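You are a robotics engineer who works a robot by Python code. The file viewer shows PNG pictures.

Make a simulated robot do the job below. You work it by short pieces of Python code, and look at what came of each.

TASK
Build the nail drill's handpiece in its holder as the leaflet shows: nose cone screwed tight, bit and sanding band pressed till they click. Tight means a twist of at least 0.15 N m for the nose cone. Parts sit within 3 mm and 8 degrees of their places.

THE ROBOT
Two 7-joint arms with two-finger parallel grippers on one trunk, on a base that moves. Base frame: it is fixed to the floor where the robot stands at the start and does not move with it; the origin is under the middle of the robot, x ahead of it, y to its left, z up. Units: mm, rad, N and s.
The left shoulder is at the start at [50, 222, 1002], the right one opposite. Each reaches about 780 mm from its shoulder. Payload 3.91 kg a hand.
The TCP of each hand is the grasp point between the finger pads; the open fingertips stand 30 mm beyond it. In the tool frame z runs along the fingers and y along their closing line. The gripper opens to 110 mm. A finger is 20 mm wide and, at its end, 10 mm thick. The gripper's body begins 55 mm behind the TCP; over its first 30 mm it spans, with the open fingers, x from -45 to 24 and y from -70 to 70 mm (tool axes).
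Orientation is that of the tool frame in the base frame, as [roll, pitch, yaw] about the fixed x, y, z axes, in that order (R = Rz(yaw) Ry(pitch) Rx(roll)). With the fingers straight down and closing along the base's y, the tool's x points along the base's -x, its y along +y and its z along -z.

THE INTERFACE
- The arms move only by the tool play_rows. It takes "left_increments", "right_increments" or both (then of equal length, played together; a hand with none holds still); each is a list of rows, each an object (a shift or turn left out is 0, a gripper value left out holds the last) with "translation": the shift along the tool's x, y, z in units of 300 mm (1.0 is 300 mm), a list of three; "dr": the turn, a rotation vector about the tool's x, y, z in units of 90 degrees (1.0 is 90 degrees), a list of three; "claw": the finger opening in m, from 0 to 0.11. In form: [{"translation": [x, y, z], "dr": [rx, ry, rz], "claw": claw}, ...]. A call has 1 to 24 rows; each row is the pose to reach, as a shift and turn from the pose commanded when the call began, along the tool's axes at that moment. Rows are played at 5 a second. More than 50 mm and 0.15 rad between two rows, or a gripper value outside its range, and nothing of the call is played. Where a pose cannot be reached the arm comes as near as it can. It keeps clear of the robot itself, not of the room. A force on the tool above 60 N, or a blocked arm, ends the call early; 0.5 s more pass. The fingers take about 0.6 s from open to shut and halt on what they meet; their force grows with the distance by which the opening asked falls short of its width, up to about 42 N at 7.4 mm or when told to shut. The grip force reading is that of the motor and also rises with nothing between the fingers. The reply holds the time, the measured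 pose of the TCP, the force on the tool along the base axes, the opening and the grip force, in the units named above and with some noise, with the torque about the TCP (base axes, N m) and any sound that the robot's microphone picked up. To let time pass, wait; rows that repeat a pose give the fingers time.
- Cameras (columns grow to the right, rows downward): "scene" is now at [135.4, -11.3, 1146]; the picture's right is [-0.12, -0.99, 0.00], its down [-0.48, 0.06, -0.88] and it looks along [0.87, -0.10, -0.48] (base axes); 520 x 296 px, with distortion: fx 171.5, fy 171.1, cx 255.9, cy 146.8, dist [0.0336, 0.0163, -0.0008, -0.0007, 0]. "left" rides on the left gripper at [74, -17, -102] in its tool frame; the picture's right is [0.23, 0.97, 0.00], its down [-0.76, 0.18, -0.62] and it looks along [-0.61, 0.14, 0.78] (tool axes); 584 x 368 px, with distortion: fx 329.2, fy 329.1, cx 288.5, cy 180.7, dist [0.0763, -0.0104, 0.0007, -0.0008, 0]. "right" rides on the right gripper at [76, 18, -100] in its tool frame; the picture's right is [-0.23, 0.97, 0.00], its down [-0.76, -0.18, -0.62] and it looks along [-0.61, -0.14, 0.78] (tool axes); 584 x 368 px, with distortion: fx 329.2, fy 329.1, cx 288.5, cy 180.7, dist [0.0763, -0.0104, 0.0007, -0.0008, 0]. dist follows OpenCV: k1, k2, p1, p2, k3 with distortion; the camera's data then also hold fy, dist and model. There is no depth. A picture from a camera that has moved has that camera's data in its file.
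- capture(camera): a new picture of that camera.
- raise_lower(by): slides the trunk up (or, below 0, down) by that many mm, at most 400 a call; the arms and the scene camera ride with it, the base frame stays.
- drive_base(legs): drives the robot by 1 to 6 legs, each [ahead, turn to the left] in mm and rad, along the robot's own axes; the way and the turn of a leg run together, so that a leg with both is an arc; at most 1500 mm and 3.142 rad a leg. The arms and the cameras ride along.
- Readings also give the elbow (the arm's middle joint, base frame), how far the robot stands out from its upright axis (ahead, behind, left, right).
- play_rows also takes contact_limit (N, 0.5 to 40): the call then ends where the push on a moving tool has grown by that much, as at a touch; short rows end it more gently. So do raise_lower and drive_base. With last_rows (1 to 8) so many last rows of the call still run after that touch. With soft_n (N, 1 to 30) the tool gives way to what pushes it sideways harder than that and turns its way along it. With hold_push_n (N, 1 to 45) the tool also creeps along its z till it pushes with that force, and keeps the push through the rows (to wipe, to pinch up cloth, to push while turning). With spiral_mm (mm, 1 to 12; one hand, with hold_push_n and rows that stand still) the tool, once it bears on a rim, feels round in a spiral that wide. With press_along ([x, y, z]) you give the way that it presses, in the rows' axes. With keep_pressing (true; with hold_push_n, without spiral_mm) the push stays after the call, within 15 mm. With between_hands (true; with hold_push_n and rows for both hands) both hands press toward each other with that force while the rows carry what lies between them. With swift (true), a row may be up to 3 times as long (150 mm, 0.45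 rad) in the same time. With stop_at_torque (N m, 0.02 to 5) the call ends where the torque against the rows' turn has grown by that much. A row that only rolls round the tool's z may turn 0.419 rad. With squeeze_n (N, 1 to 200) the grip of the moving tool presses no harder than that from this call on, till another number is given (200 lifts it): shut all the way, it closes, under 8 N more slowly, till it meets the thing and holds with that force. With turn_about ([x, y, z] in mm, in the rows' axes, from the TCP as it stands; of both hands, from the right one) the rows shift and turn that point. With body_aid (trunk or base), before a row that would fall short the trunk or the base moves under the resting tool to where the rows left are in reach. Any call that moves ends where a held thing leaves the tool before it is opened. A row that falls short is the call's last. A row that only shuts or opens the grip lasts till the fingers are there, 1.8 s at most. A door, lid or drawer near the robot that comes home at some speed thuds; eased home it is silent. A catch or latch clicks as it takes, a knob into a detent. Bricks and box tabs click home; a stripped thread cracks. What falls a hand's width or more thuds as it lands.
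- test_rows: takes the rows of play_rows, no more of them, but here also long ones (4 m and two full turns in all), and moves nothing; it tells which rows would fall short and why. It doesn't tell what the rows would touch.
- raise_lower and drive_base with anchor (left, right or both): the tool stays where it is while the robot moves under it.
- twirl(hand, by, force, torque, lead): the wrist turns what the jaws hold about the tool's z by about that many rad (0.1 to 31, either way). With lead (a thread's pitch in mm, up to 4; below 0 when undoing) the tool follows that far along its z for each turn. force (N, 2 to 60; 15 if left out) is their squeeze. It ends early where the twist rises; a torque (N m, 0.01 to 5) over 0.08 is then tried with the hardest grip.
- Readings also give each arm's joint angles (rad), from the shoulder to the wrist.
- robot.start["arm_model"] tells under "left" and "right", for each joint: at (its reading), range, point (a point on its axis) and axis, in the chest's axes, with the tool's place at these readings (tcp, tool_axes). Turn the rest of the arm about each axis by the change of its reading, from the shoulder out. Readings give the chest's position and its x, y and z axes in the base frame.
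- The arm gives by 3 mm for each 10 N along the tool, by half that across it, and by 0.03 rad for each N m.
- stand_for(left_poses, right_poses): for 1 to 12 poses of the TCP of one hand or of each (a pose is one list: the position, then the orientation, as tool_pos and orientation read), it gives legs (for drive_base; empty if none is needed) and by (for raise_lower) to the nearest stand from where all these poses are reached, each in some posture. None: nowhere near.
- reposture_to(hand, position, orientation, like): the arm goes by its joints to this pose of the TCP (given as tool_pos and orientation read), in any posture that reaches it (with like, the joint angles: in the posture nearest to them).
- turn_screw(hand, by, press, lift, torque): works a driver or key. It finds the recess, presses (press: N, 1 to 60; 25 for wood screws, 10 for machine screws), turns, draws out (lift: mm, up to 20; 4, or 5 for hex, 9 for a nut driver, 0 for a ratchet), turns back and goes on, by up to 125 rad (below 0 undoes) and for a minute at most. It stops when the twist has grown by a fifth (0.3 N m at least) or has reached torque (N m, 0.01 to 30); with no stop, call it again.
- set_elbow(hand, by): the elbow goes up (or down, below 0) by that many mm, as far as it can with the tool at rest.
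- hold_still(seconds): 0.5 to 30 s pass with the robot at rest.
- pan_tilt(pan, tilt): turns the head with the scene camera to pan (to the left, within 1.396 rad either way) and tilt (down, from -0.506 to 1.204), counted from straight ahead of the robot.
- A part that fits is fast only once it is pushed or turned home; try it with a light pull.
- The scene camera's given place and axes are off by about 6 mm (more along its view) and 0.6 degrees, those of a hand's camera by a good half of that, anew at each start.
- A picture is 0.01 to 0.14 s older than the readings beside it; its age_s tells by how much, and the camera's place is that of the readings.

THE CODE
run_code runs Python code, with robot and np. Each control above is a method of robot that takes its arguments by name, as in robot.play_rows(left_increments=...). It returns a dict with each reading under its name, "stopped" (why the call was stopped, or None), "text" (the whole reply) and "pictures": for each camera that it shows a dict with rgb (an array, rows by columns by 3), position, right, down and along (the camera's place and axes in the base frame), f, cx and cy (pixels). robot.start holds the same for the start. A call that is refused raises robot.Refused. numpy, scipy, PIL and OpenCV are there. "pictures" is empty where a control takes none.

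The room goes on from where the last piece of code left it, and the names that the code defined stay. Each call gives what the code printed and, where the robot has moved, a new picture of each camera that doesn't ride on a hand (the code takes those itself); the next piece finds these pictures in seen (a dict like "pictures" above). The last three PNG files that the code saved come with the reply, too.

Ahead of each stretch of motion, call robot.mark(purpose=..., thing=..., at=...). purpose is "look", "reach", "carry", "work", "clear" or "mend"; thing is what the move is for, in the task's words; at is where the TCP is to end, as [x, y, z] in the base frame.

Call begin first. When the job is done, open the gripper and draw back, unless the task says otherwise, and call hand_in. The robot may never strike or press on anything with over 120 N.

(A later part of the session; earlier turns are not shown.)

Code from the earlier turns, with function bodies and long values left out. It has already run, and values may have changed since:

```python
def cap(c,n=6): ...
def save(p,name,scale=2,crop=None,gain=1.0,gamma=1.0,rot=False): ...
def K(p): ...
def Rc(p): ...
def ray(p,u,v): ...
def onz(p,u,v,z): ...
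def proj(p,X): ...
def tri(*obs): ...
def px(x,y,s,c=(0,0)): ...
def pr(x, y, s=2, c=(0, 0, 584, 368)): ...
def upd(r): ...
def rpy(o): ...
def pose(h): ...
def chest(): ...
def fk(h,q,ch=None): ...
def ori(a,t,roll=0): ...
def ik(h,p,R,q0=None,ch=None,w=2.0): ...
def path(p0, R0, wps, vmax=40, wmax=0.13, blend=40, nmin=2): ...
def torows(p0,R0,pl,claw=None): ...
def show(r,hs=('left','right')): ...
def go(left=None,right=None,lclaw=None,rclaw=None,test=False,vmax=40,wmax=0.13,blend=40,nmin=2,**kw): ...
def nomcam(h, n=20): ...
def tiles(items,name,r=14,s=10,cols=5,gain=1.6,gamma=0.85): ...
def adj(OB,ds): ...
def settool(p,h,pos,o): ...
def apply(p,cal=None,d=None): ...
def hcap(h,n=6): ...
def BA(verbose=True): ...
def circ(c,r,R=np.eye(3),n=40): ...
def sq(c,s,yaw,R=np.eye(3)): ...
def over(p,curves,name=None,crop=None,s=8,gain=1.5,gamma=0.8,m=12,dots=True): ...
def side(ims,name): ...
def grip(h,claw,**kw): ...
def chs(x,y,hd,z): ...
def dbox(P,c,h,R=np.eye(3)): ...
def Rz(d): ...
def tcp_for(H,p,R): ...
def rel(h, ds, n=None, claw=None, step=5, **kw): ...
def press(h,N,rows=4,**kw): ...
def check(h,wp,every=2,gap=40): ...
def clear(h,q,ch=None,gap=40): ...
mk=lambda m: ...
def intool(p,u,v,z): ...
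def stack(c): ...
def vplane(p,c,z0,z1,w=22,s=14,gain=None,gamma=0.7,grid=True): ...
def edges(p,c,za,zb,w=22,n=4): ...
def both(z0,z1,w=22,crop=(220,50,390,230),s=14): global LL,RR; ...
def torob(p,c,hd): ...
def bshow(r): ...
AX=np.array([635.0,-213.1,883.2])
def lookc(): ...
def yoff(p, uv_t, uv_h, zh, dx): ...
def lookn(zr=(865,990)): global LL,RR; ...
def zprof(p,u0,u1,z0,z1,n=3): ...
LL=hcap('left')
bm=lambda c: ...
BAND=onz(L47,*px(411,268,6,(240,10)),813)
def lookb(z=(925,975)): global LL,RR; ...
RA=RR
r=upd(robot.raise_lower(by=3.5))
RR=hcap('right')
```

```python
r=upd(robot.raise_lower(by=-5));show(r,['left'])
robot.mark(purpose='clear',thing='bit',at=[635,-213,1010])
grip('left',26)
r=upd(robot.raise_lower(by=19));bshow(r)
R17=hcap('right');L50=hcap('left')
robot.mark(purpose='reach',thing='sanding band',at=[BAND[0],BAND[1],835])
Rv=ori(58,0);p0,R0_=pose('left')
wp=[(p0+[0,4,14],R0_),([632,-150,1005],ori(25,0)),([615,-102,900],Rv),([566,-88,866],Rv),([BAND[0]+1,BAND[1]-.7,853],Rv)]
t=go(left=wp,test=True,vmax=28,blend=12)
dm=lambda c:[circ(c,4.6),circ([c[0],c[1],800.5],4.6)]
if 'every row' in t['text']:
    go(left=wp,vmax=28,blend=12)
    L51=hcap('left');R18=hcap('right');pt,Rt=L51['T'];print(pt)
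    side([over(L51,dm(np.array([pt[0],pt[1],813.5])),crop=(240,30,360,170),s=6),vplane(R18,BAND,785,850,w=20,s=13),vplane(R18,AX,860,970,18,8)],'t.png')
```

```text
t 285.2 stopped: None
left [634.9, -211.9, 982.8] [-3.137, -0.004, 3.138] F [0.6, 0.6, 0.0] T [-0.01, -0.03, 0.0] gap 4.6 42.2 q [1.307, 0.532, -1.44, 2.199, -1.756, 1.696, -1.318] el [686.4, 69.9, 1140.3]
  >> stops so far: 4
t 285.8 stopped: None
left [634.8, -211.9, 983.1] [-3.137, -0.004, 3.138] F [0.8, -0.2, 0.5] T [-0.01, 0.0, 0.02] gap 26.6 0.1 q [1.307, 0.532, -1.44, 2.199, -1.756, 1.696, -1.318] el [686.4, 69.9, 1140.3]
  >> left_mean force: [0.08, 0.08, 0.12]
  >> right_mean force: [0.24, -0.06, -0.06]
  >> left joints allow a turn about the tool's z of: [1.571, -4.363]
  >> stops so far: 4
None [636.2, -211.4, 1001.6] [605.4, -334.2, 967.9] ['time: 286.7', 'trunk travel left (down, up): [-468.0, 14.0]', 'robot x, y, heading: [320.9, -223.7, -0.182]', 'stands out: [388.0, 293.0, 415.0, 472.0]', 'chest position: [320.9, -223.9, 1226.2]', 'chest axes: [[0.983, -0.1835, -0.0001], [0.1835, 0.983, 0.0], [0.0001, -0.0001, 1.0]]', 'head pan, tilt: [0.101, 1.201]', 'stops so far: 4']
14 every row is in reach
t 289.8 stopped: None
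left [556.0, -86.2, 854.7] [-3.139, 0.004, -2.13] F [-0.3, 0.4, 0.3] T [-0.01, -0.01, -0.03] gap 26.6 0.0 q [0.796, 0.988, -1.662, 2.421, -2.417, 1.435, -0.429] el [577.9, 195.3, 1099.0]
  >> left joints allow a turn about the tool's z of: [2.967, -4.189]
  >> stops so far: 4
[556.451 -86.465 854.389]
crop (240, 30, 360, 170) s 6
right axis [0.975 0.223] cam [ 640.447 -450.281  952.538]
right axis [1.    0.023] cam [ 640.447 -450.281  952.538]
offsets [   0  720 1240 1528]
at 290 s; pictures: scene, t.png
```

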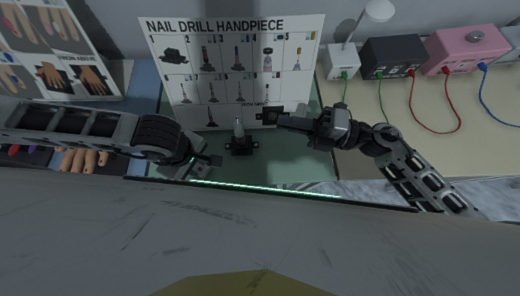

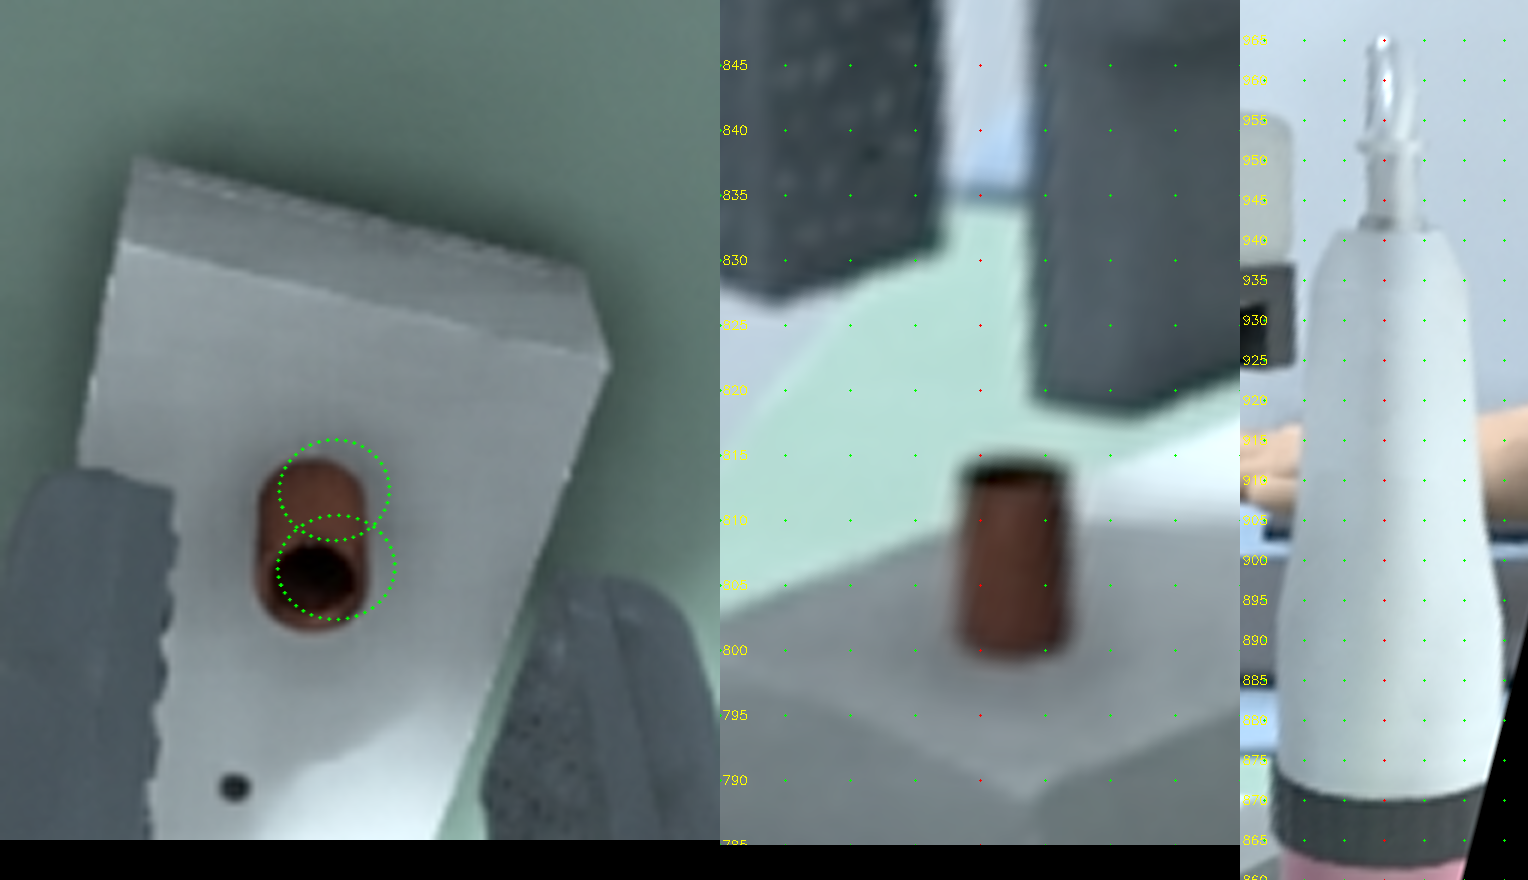

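```python
print(pose('left'),pose('right'))
c=onz(L51,*px(312,579,6,(240,30)),813.5); print(c)
```

```text
(array([556. , -86.2, 854.7]), array([[-0.531, -0.848,  0.004],
       [-0.848,  0.531,  0.002],
       [-0.004, -0.003, -1.   ]])) (array([ 605.4, -334.3,  968.3]), array([[ 0.956, -0.001,  0.294],
       [-0.294,  0.   ,  0.956],
       [-0.001, -1.   , -0.   ]]))
[558.535 -86.139 813.5  ]
at 290 s; pictures: none, as the robot has not moved
```

```python
L52=hcap('left');pt,Rt=L52['T']
over(L52,dm(c),'a.png',crop=(220,30,400,200),s=6)
save(L52,'b.png',2,gain=1.4)
```

```text
crop (220, 30, 400, 200) s 6
at 290 s; pictures: a.png, b.png
```

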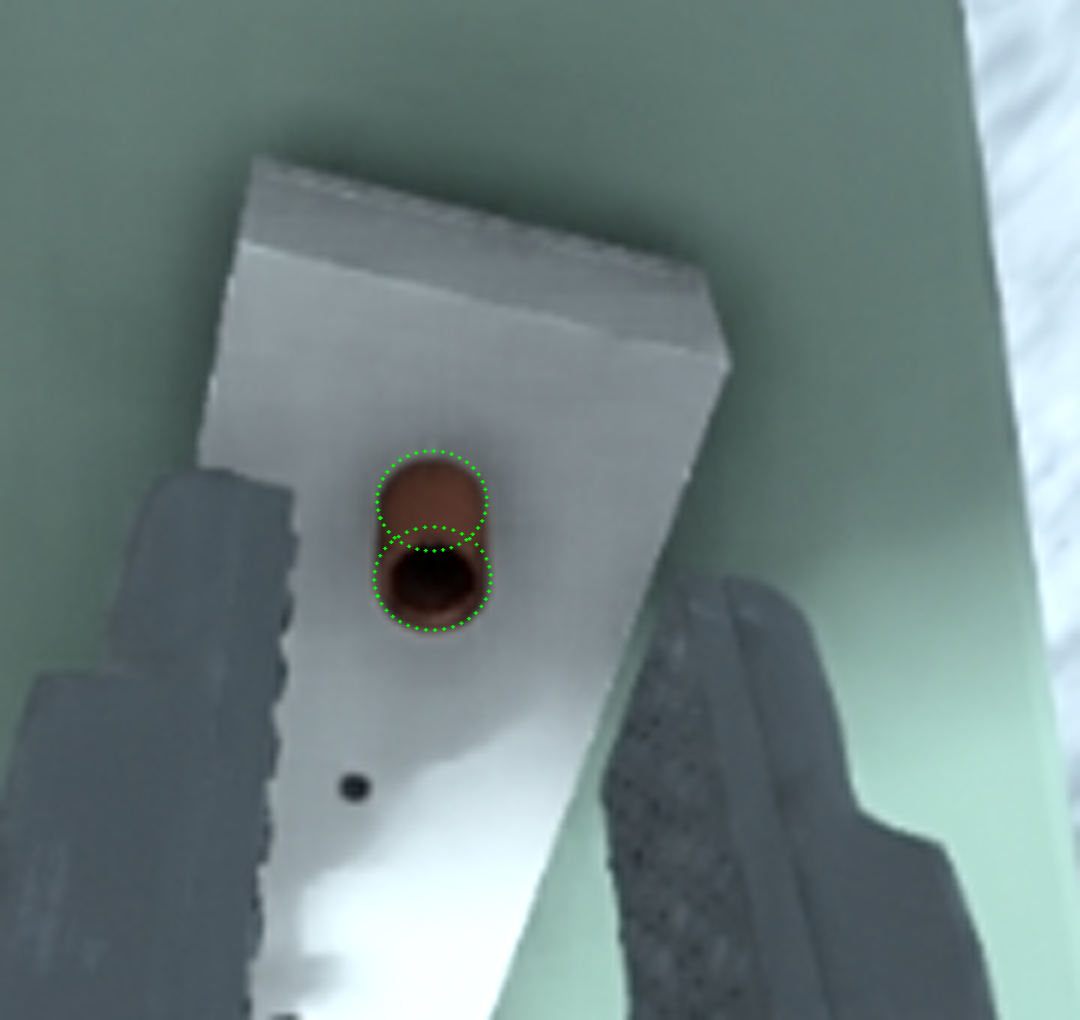

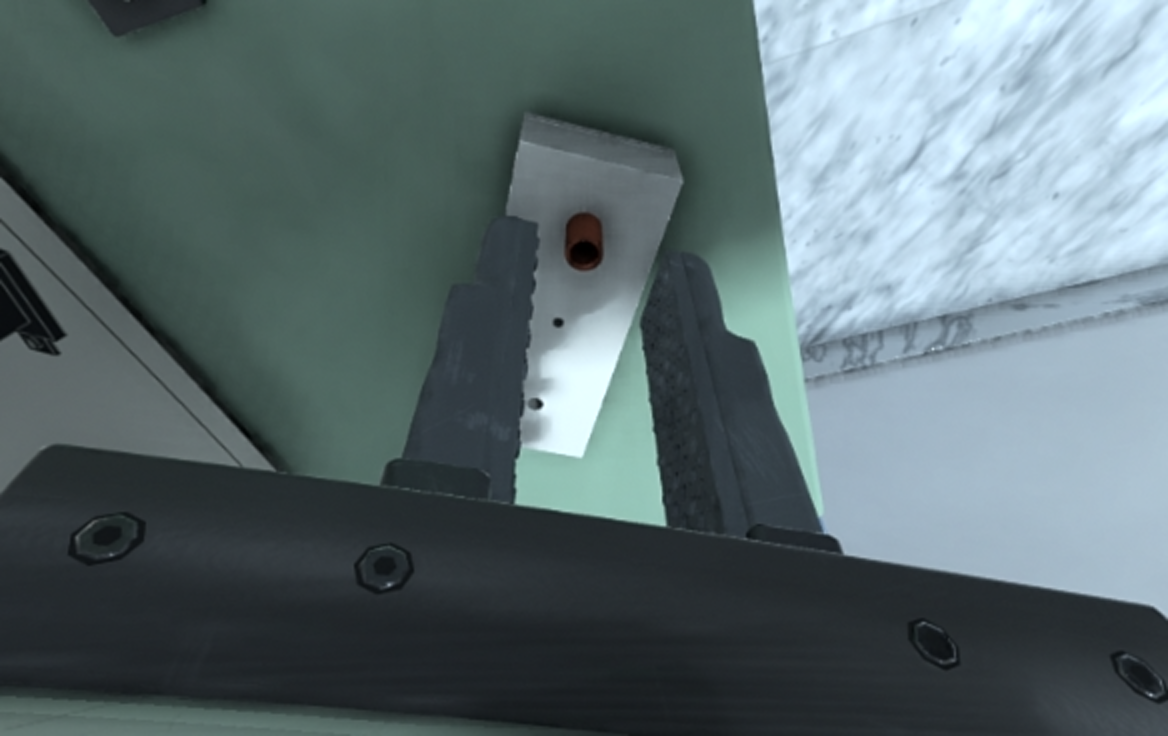

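```python
robot.mark(purpose='reach',thing='sanding band',at=[float(c[0]),float(c[1]),835.0])
d=np.array([c[0],c[1],835.0])-pt
rel('left',[d*[.7,.7,.3],d*[1,1,.75],d],n=1)
L53=hcap('left');p3,R3=L53['T'];print(p3)
over(L53,dm(c)+[np.array([p3+R3@[0,0,z] for z in (21.5,34.5)])],'a.png',crop=(220,30,400,200),s=6)
```

```text
t 290.7 stopped: None
left [559.8, -88.2, 833.5] [-3.141, 0.003, -2.132] F [0.5, 0.5, 0.1] T [0.01, -0.01, 0.0] gap 26.6 0.1 q [0.768, 0.969, -1.677, 2.356, -2.45, 1.391, -0.445] el [575.5, 194.2, 1091.6]
  >> left joints allow a turn about the tool's z of: [2.967, -4.189]
  >> stops so far: 4
[559.706 -88.205 833.969]
crop (220, 30, 400, 200) s 6
at 291 s; pictures: scene, a.png
```

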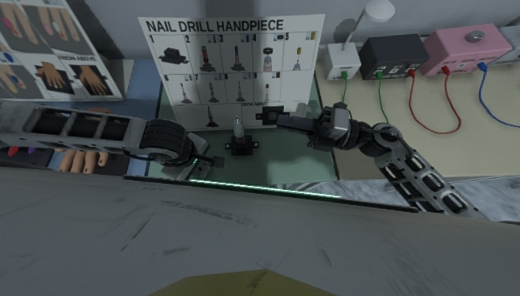

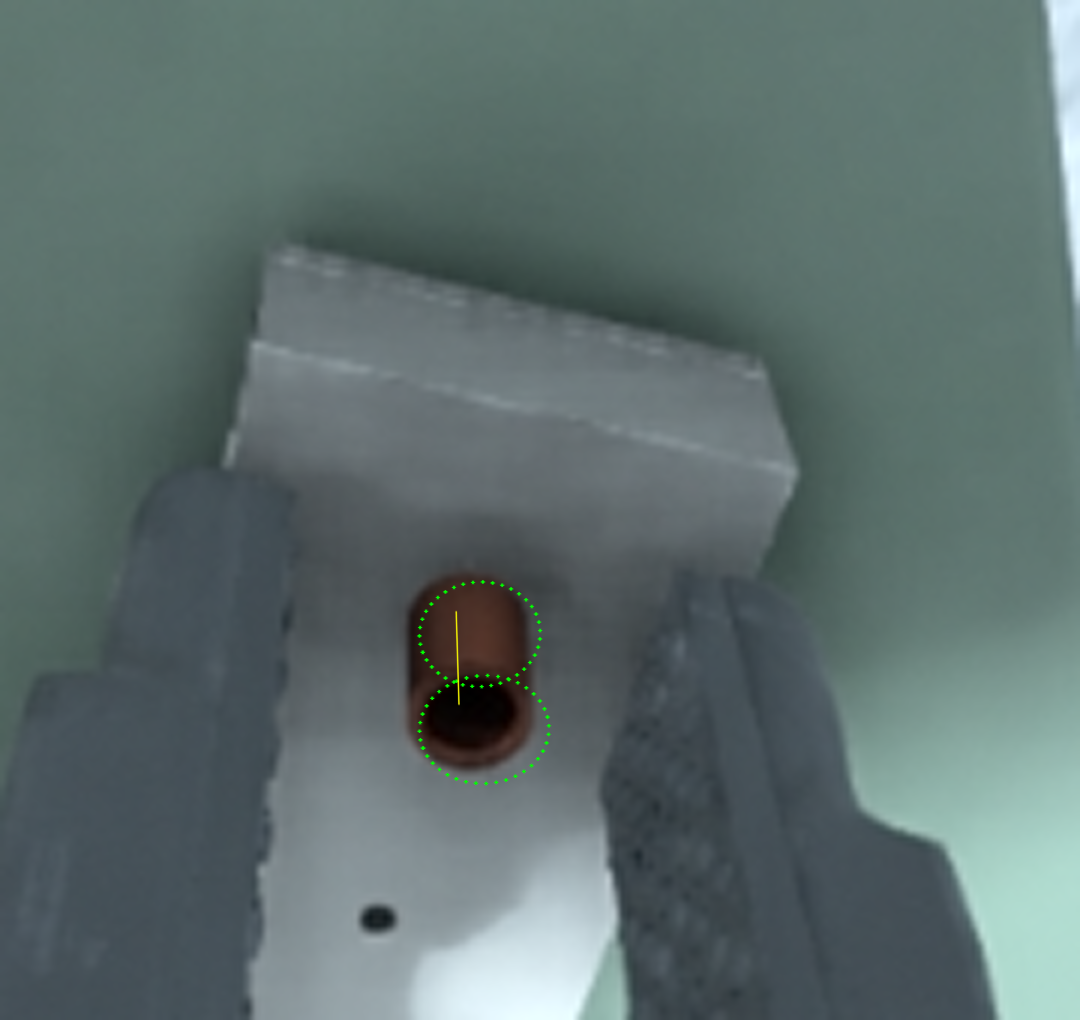

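```python
grip('left',0,squeeze_n=30)
L54=hcap('left');p4,R4=L54['T'];print(p4)
over(L54,[np.array([p4+R4@[0,0,z] for z in (20.5,33.5)])],'a.png',crop=(240,70,350,190),s=9)
p0=pose('left')[0]
Wb=[(p0+[0,0,25],ori(58,0)),(np.array([615,-102,900.]),ori(50,0)),(np.array([634,-150,1015.]),ori(20,0)),(np.array([635,-212.5,1030.]),ori(0,0)),(np.array([635,-212.5,1012.]),ori(0,0))]
go(left=Wb,vmax=24,blend=8,test=True)
```

```text
t 291.7 stopped: None
left [559.8, -88.0, 833.5] [-3.141, 0.003, -2.132] F [-0.2, -0.4, 0.2] T [-0.03, -0.04, 0.02] gap 7.8 31.4 q [0.768, 0.969, -1.677, 2.356, -2.45, 1.391, -0.447] el [575.5, 194.2, 1091.6]
  >> left_mean force: [0.04, -0.18, -0.07]
  >> right_mean force: [-0.14, -0.17, -0.13]
  >> left joints allow a turn about the tool's z of: [2.967, -4.189]
  >> stops so far: 4
[559.706 -88.043 833.97 ]
crop (240, 70, 350, 190) s 9
15 every row is in reach
at 292 s; pictures: scene, a.png
```

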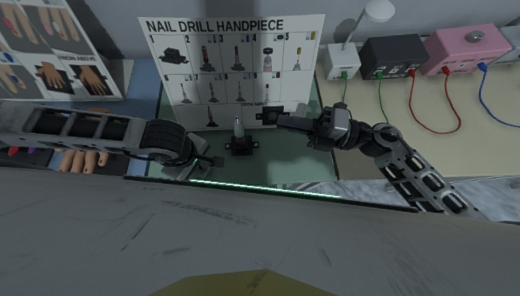

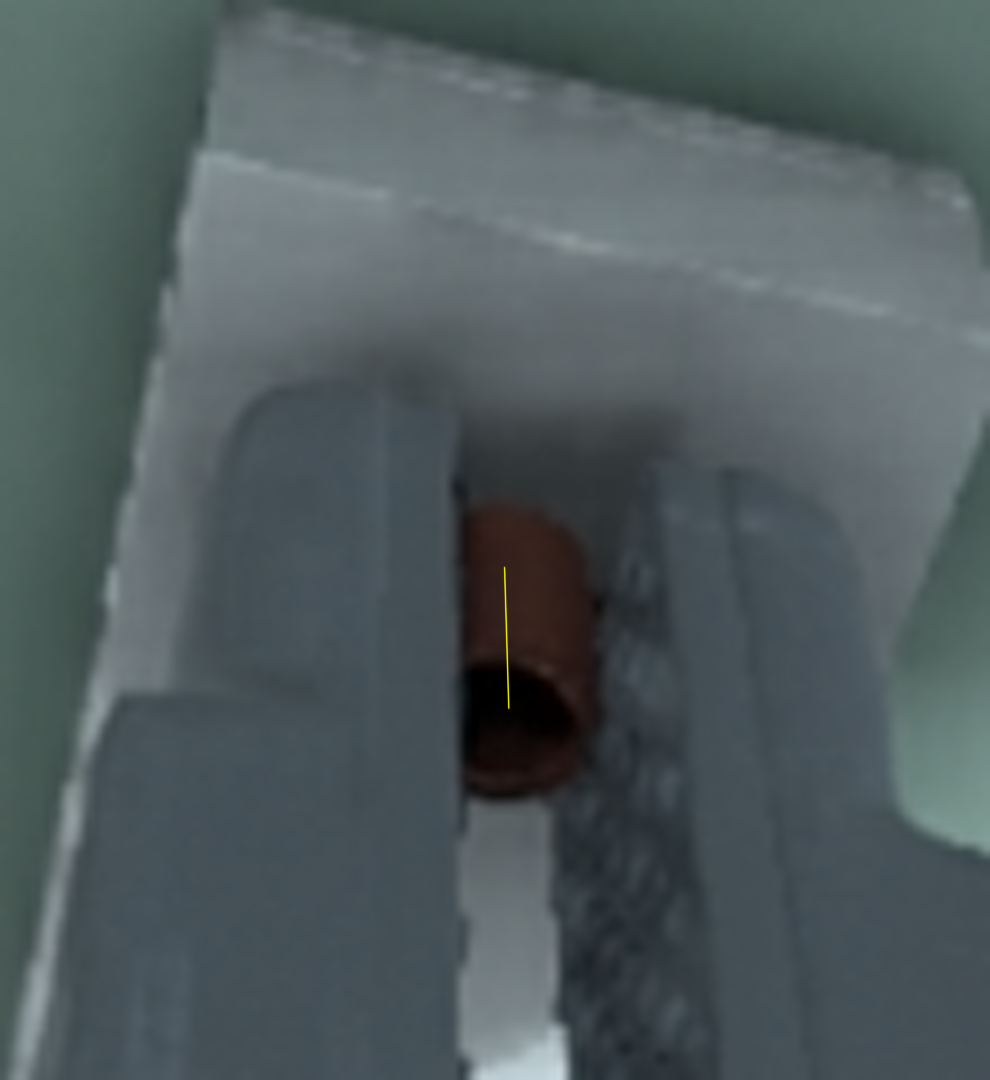

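```python
robot.mark(purpose='carry',thing='sanding band',at=[635.5,-212.7,986.0])
Wb[-2]=(np.array([635,-212.5,1026.]),ori(0,0));Wb[-1]=(np.array([635,-212.5,1009.]),ori(0,0))
go(left=Wb,vmax=24,blend=8)
both(940,990,w=16,crop=(240,40,360,200),s=16)
```

```text
t 295.2 stopped: None
left [634.2, -212.1, 1008.4] [3.139, -0.002, -3.137] F [0.0, -0.2, -0.3] T [0.01, -0.03, 0.01] gap 7.8 31.8 q [1.318, 0.525, -1.429, 2.203, -1.738, 1.712, -1.302] el [692.7, 69.5, 1162.9]
  >> left joints allow a turn about the tool's z of: [1.571, -4.363]
  >> stops so far: 4
right axis [1.    0.023] cam [ 640.447 -450.281  952.581]
crop (240, 40, 360, 200) s 5
offsets [   0  600 1112]
at 295 s; pictures: scene, t.png
```

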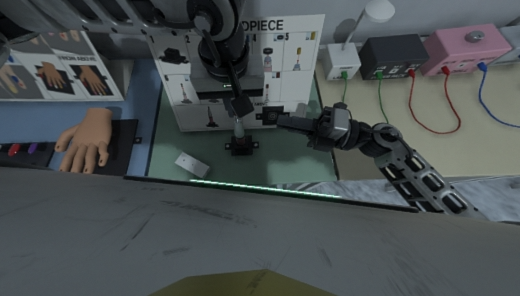

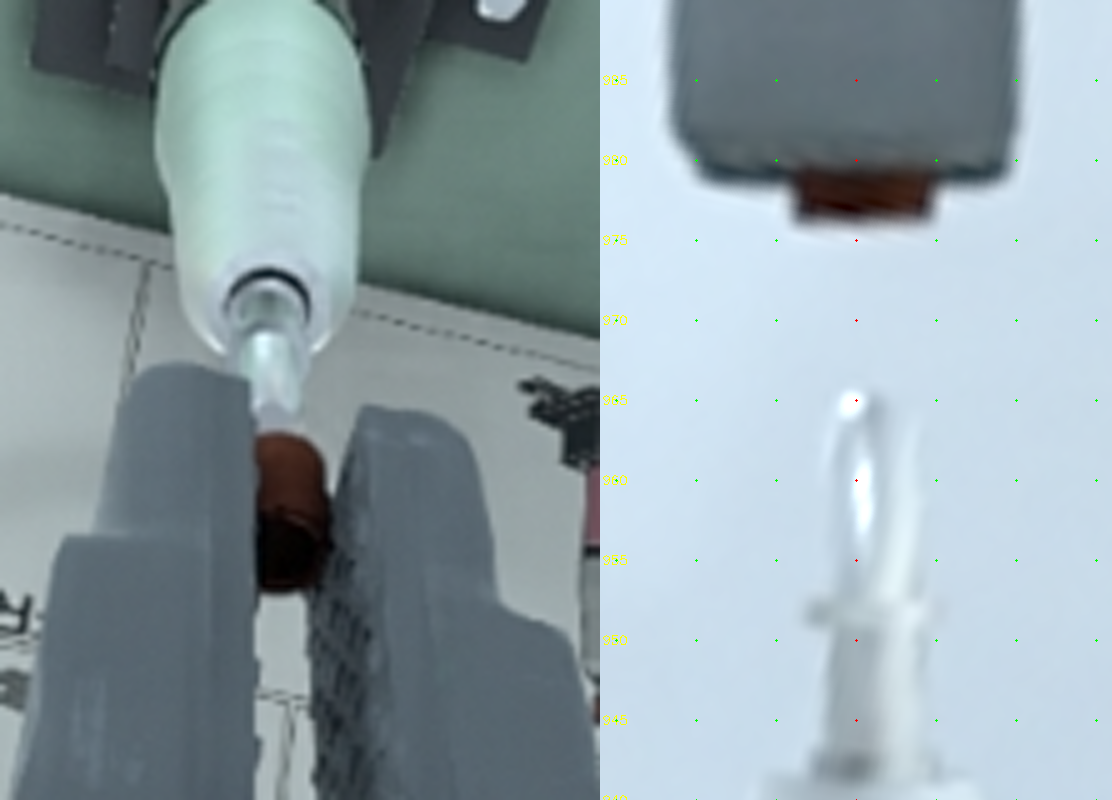

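```python
print('band',edges(RR,AX,976.5,978,10,2),'drum',edges(RR,AX,955,962,10,6),'collar',edges(RR,AX,951,952.5,10,4),'shank',edges(RR,AX,944,950,10,4))
pt,Rt=LL['T'];print(pt)
cb=onz(LL,*px(284,553,5,(240,40)),pt[2]-20);print('band top',cb)
ax=np.array([cb[0]+.5,cb[1]])
dz=(pt[2]-33)-976.2
over(LL,[circ(cb,4.5),circ(cb-[0,0,13],4.5),circ([*ax,965.3+dz],3),circ([*ax,952.5+dz],4.1),circ([*ax,941.5+dz],6.5)],'a.png',crop=(272,80,322,165),s=13,gain=1.5,gamma=.9)
a=over(LL,[],crop=(272,80,322,165),s=13,gain=1.3,gamma=1.5);b=over(LL,[],crop=(272,80,322,165),s=13,gain=4,gamma=.8);side([a,b],'b.png')
```

```text
band [(-4.05, 14.0), (4.95, 13.9)] drum [(-2.55, 0.3), (-1.45, 2.3), (-0.05, 7.2), (0.95, 7.7), (2.15, 3.2), (3.75, 2.4)] collar [(-3.15, 3.7), (-0.55, 1.2), (2.25, 2.2), (4.45, 2.1)] shank [(-1.85, 5.8), (1.55, 3.5), (3.65, 2.0), (4.65, 1.2)]
[ 634.303 -212.076 1008.344]
band top [ 634.88  -211.694  988.344]
crop (272, 80, 322, 165) s 13
crop (272, 80, 322, 165) s 13
crop (272, 80, 322, 165) s 13
offsets [   0  650 1300]
at 295 s; pictures: a.png, b.png
```

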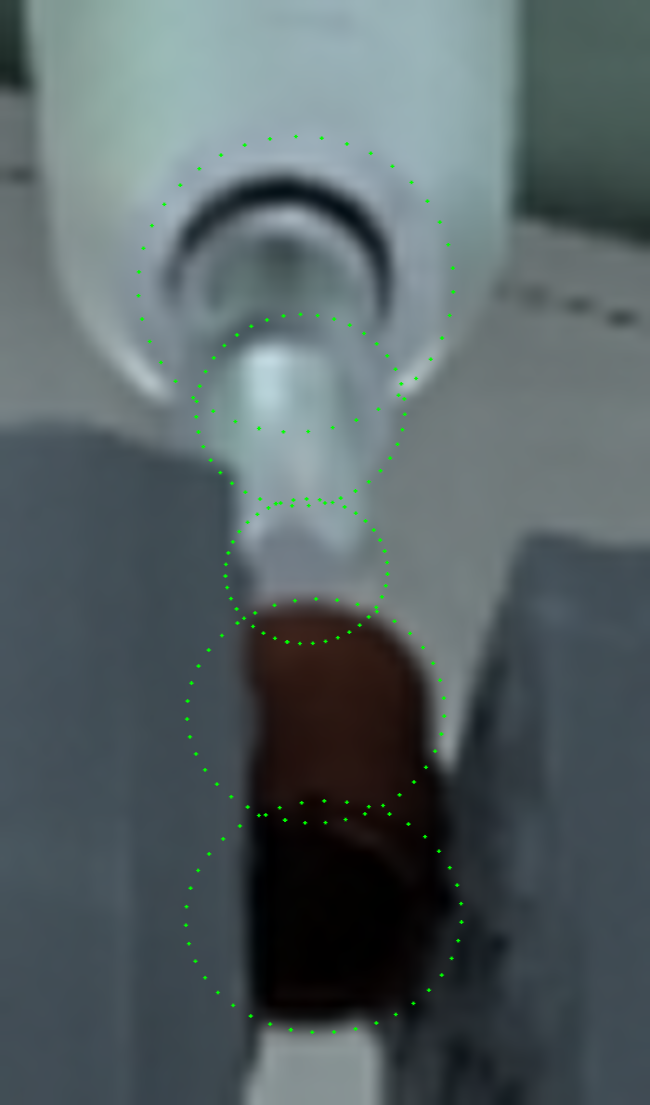

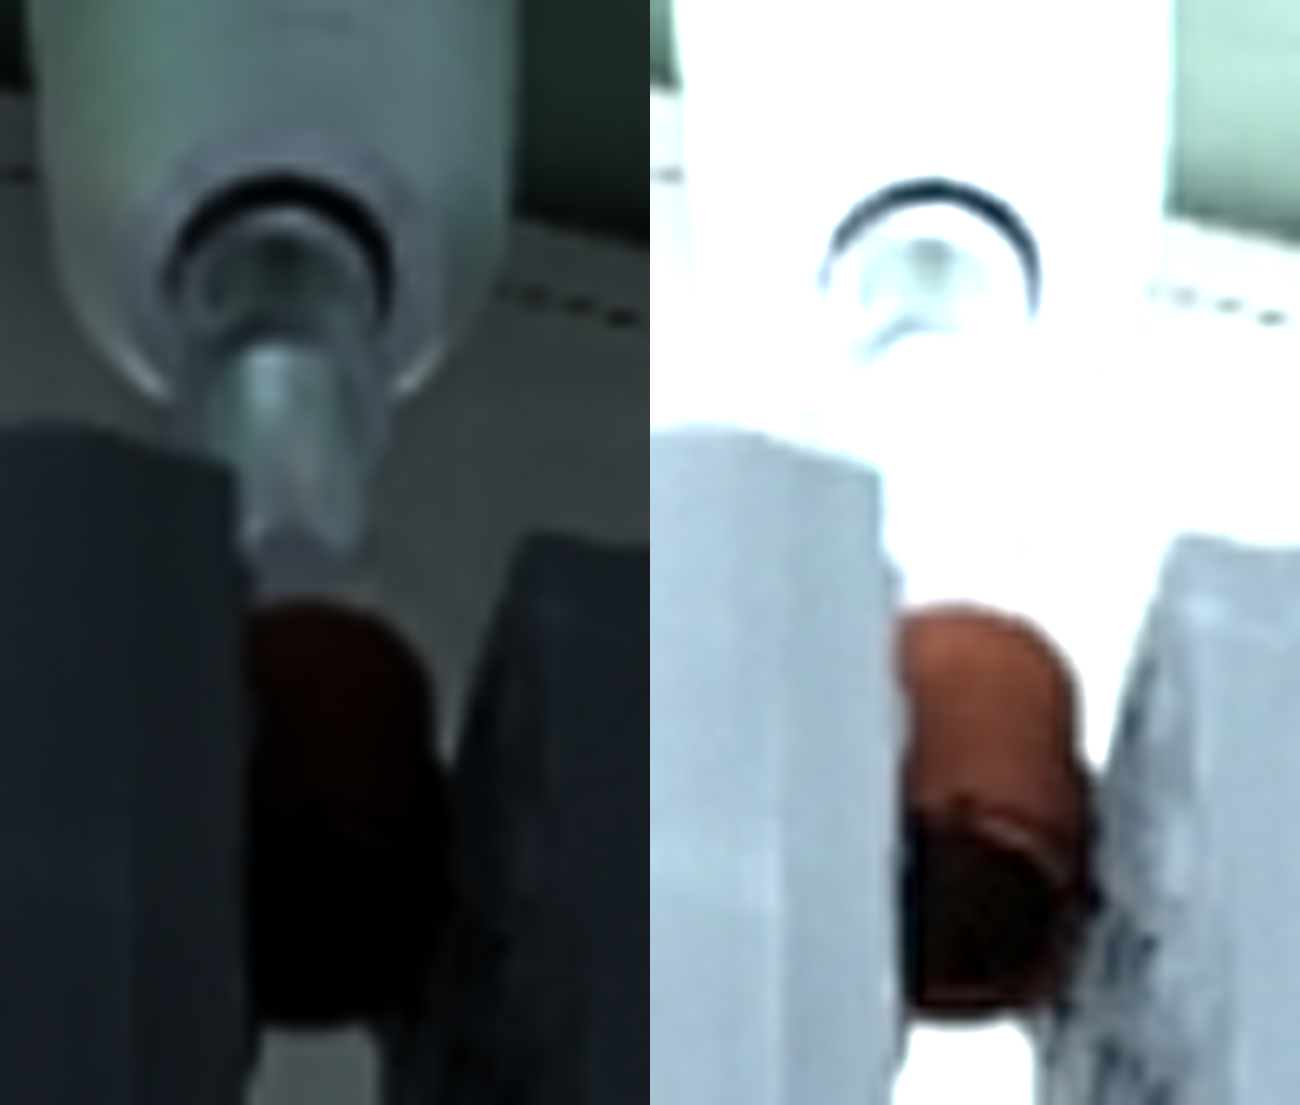

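```python
r=upd(robot.raise_lower(by=-23,contact_limit=3));show(r,['left'])
both(935,985,w=16,crop=(240,40,360,200),s=16)
```

```text
t 297.2 stopped: None
left [634.7, -212.9, 985.6] [3.14, 0.0, -3.135] F [0.9, 0.2, -0.5] T [0.02, 0.03, 0.04] gap 7.8 31.6 q [1.333, 0.529, -1.442, 2.203, -1.731, 1.7, -1.299] el [692.4, 68.4, 1141.3]
  >> stops so far: 4
right axis [1.    0.023] cam [ 640.508 -450.618  928.577]
crop (240, 40, 360, 200) s 5
offsets [   0  600 1112]
at 297 s; pictures: scene, t.png
```

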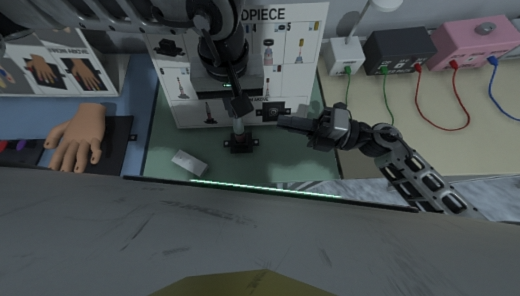

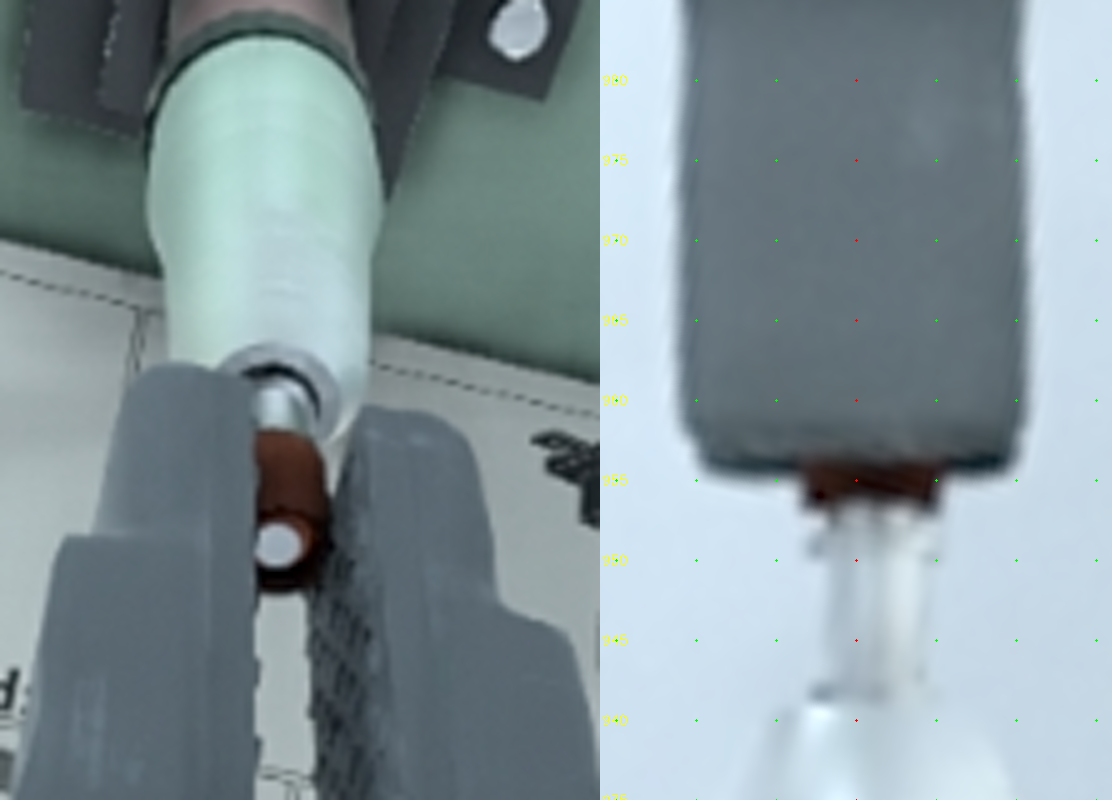

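```python
robot.mark(purpose='work',thing='sanding band',at=[634.7,-212.9,983.5])
r=press('left',15,rows=7);print(r.get('heard'))
both(935,985,w=16,crop=(240,40,360,200),s=16)
```

```text
t 298.8 stopped: None
left [634.3, -212.1, 984.0] [-3.14, 0.006, -3.135] F [0.7, 0.1, 14.0] T [0.0, -0.04, 0.03] gap 7.8 31.8 q [1.328, 0.531, -1.445, 2.206, -1.744, 1.695, -1.3] el [691.7, 71.7, 1140.8]
  >> left_mean force: [-0.14, 0.33, 12.9]
  >> right_mean force: [0.2, -0.01, -0.18]
  >> left joints allow a turn about the tool's z of: [1.745, -4.363]
  >> heard: snap
  >> stops so far: 4
snap
right axis [1.    0.021] cam [ 640.002 -450.156  928.83 ]
crop (240, 40, 360, 200) s 5
offsets [   0  600 1112]
at 299 s; pictures: scene, t.png
```

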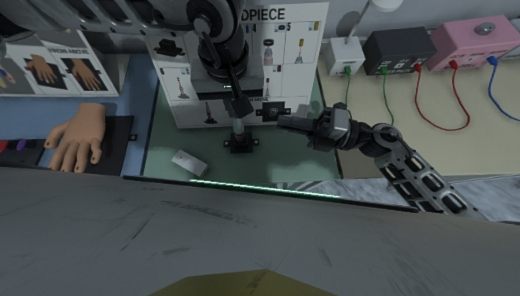

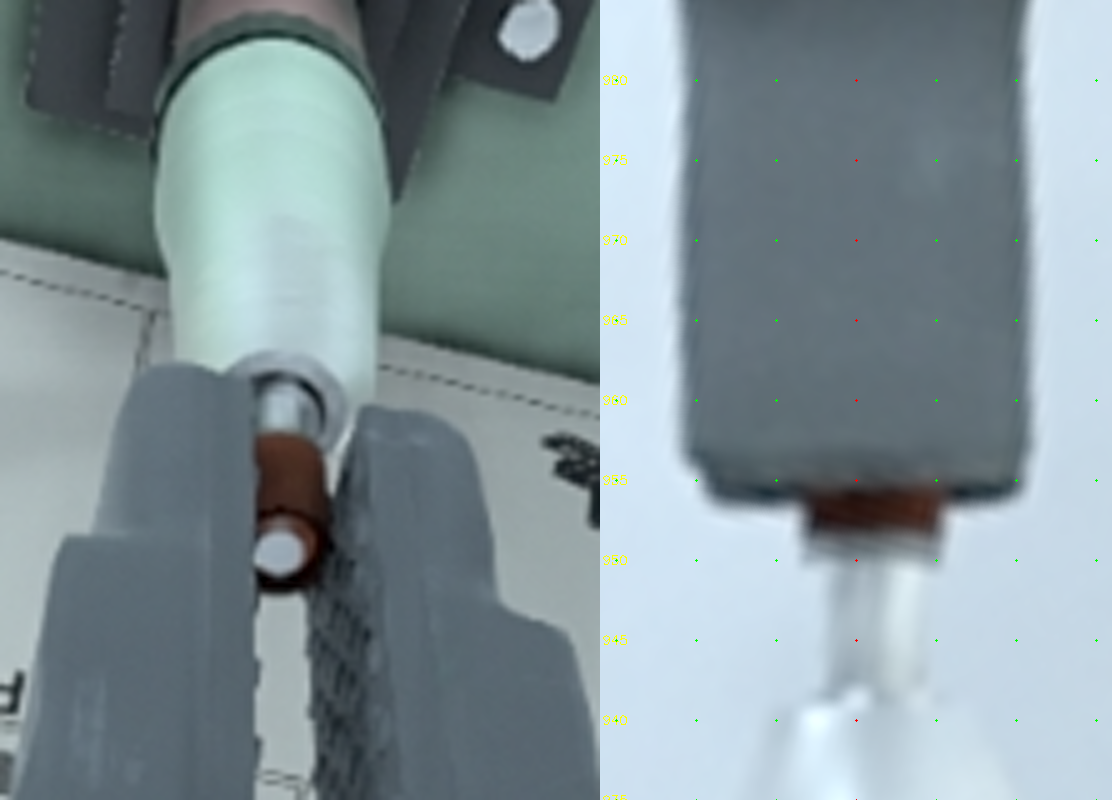

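```python
R_before=RR;L_before=LL
robot.mark(purpose='work',thing='sanding band',at=[634.5,-212.5,987.5])
r=upd(robot.raise_lower(by=10.5));show(r,['left'])
LL=hcap('left');RR=hcap('right')
side([vplane(R_before,AX,880,970,18,11),vplane(RR,AX,880,970,18,11),over(LL,[],crop=(240,20,360,200),s=5,gain=1.8)],'t.png')
```

```text
t 299.8 stopped: None
left [634.6, -212.1, 987.4] [3.139, -0.002, -3.135] F [0.3, -0.9, -1.7] T [0.05, -0.01, -0.05] gap 7.8 31.7 q [1.318, 0.531, -1.461, 2.199, -1.758, 1.684, -1.304] el [688.2, 71.1, 1149.3]
  >> stops so far: 4
right axis [1.    0.021] cam [ 640.002 -450.156  928.83 ]
right axis [1.    0.025] cam [ 640.862 -450.143  939.808]
crop (240, 20, 360, 200) s 5
offsets [   0  396  792 1392]
at 300 s; pictures: scene, t.png
```

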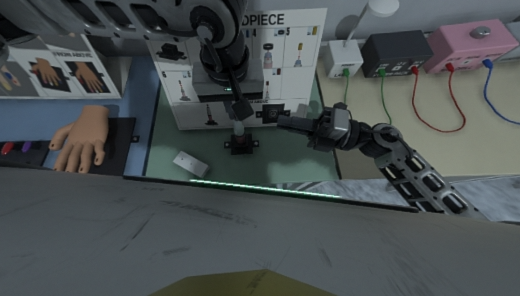

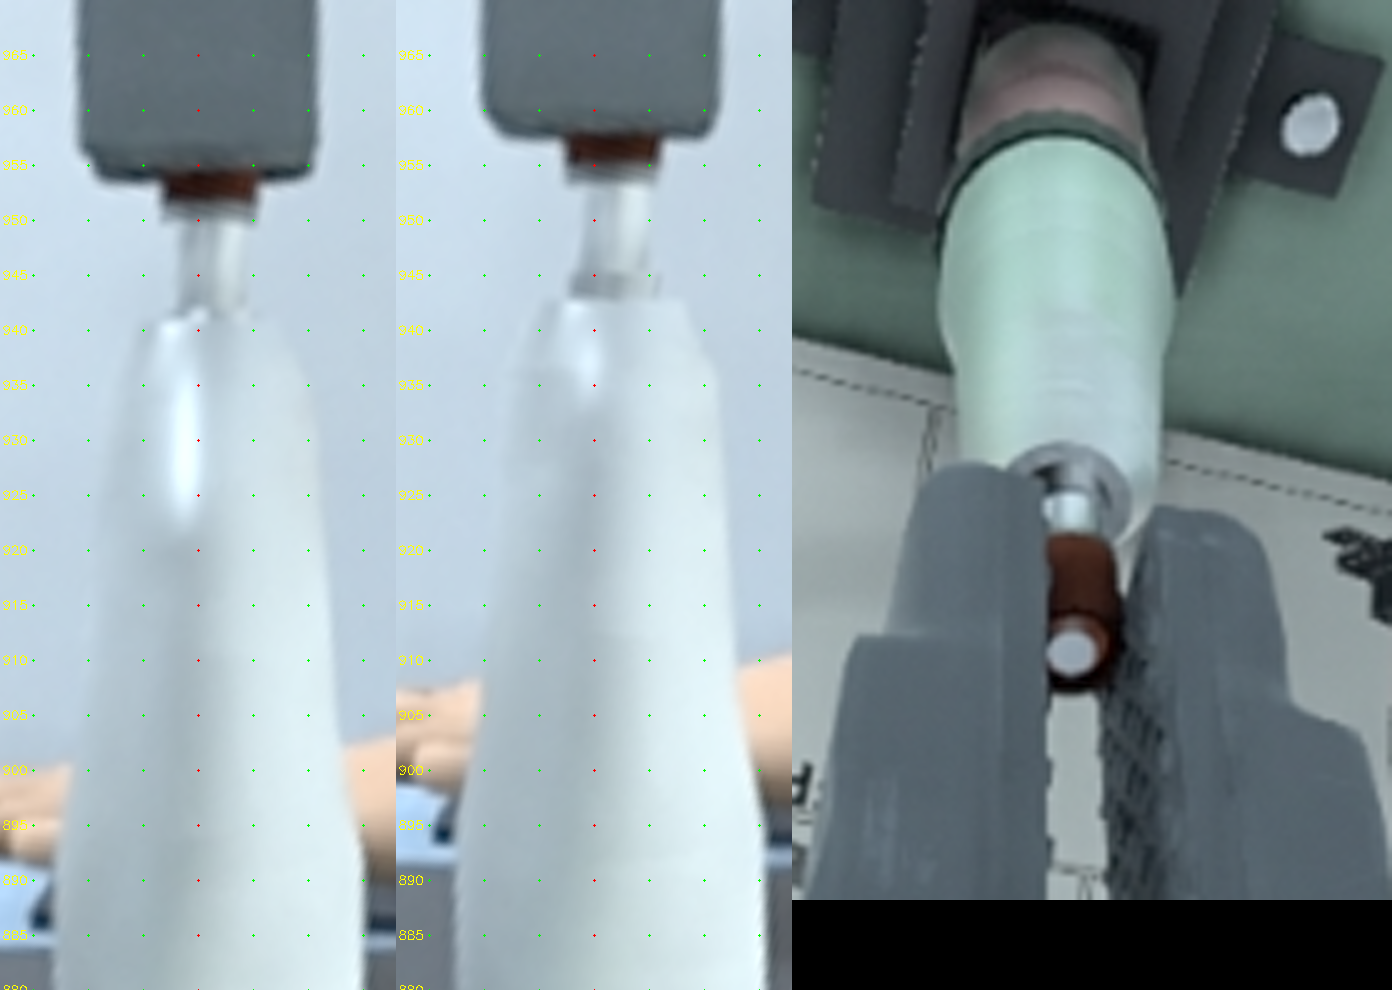

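```python
robot.mark(purpose='work',thing='sanding band',at=[634.5,-212.5,984.2])
r=upd(robot.raise_lower(by=-5));show(r,['left'])
robot.mark(purpose='clear',thing='sanding band',at=[630,-150,1060])
grip('left',30)
LL=hcap('left');RR=hcap('right')
side([vplane(R_before,AX,880,970,18,11),vplane(RR,AX,880,970,18,11),over(LL,[],crop=(240,20,360,200),s=5,gain=1.8)],'t.png')
pl=pose('left')[0];pr,Rr=pose('right')
WL=[(pl+[0,0,45],ori(0,0)),(np.array([630,-130,1045.]),ori(0,0))]
WR=[(pr+Rr@np.array([0,0,-40.]),Rr)]
go(left=WL,right=WR,vmax=24,blend=12,test=True)
```

```text
t 300.4 stopped: None
left [633.1, -212.0, 985.0] [3.141, 0.0, -3.135] F [-1.3, 0.1, 1.3] T [0.02, -0.04, 0.03] gap 7.8 31.9 q [1.316, 0.531, -1.452, 2.201, -1.758, 1.689, -1.304] el [688.3, 69.9, 1143.7]
  >> stops so far: 4
t 301.0 stopped: None
left [633.6, -211.7, 983.1] [3.139, 0.0, -3.135] F [-0.2, 0.0, 0.0] T [0.01, 0.0, -0.05] gap 30.0 0.1 q [1.314, 0.531, -1.456, 2.201, -1.759, 1.688, -1.304] el [688.3, 69.9, 1143.7]
  >> left_mean force: [0.09, 0.07, 0.4]
  >> right_mean force: [-0.13, 0.17, -0.35]
  >> left joints allow a turn about the tool's z of: [1.745, -4.363]
  >> stops so far: 4
right axis [1.    0.021] cam [ 640.002 -450.156  928.83 ]
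right axis [1.    0.023] cam [ 640.505 -449.862  934.24 ]
crop (240, 20, 360, 200) s 5
offsets [   0  396  792 1392]
8 every row is in reach
at 301 s; pictures: scene, t.png
```

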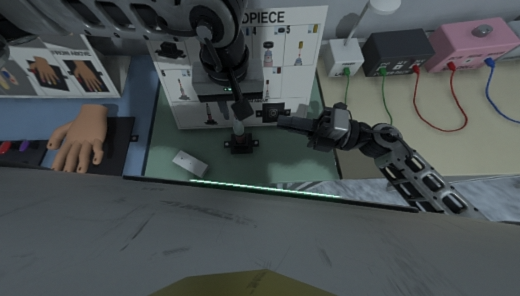

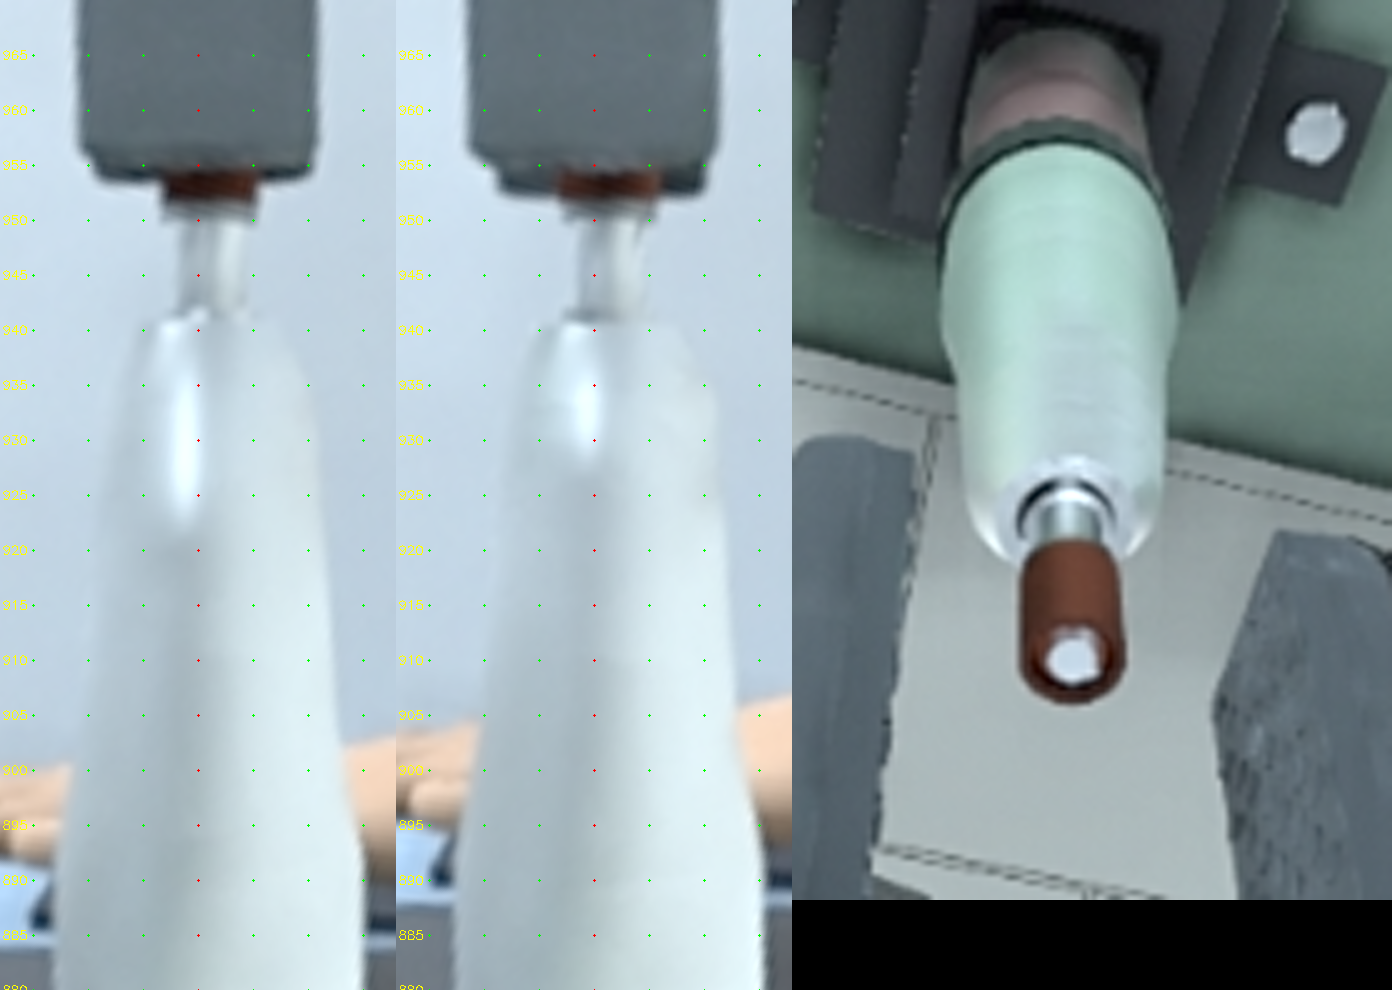

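```python
WL=[(pl+[0,0,48],ori(0,0)),(np.array([640,-110,1055.]),ori(0,0))]
t_=go(left=WL,right=WR,vmax=24,blend=12,test=True)
if 'every row is in reach' in t_['text']:
    robot.mark(purpose='clear',thing='handpiece',at=[640,-110,1055])
    go(left=WL,right=WR,lclaw=50,rclaw=50,vmax=24,blend=12)
    LL=hcap('left');RR=hcap('right')
    save(RR,'a.png',2,gain=1.4);save(LL,'b.png',2,gain=1.4)
    S=cap('scene',6)
    side([vplane(RR,AX,790,975,30,6),over(S,[],crop=(130,10,345,195),s=5,gain=1.6)],'t.png')
```

```text
9 every row is in reach
t 303.3 stopped: None
left [640.4, -108.6, 1054.2] [3.139, -0.001, 3.139] F [0.7, -0.3, -0.1] T [0.0, 0.0, -0.01] gap 50.2 0.1 q [1.497, 0.935, -1.314, 2.389, -1.457, 1.738, -1.501] el [638.6, 172.7, 1197.0]
right [593.0, -373.5, 949.2] [-1.571, 0.001, -0.298] F [-0.4, 0.7, -0.5] T [-0.02, 0.03, -0.03] gap 49.4 0.1 q [-0.218, 0.742, -0.311, 2.021, -0.934, 0.939, -0.068] el [264.8, -636.7, 982.7]
  >> left joints allow a turn about the tool's z of: [1.396, -4.538]
  >> right joints allow a turn about the tool's z of: [4.538, -3.142]
  >> stops so far: 4
right axis [ 1.    -0.025] cam [ 628.051 -489.32   933.881]
crop (130, 10, 345, 195) s 5
offsets [   0  360 1435]
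at 303 s; pictures: scene, a.png, b.png, t.png
```

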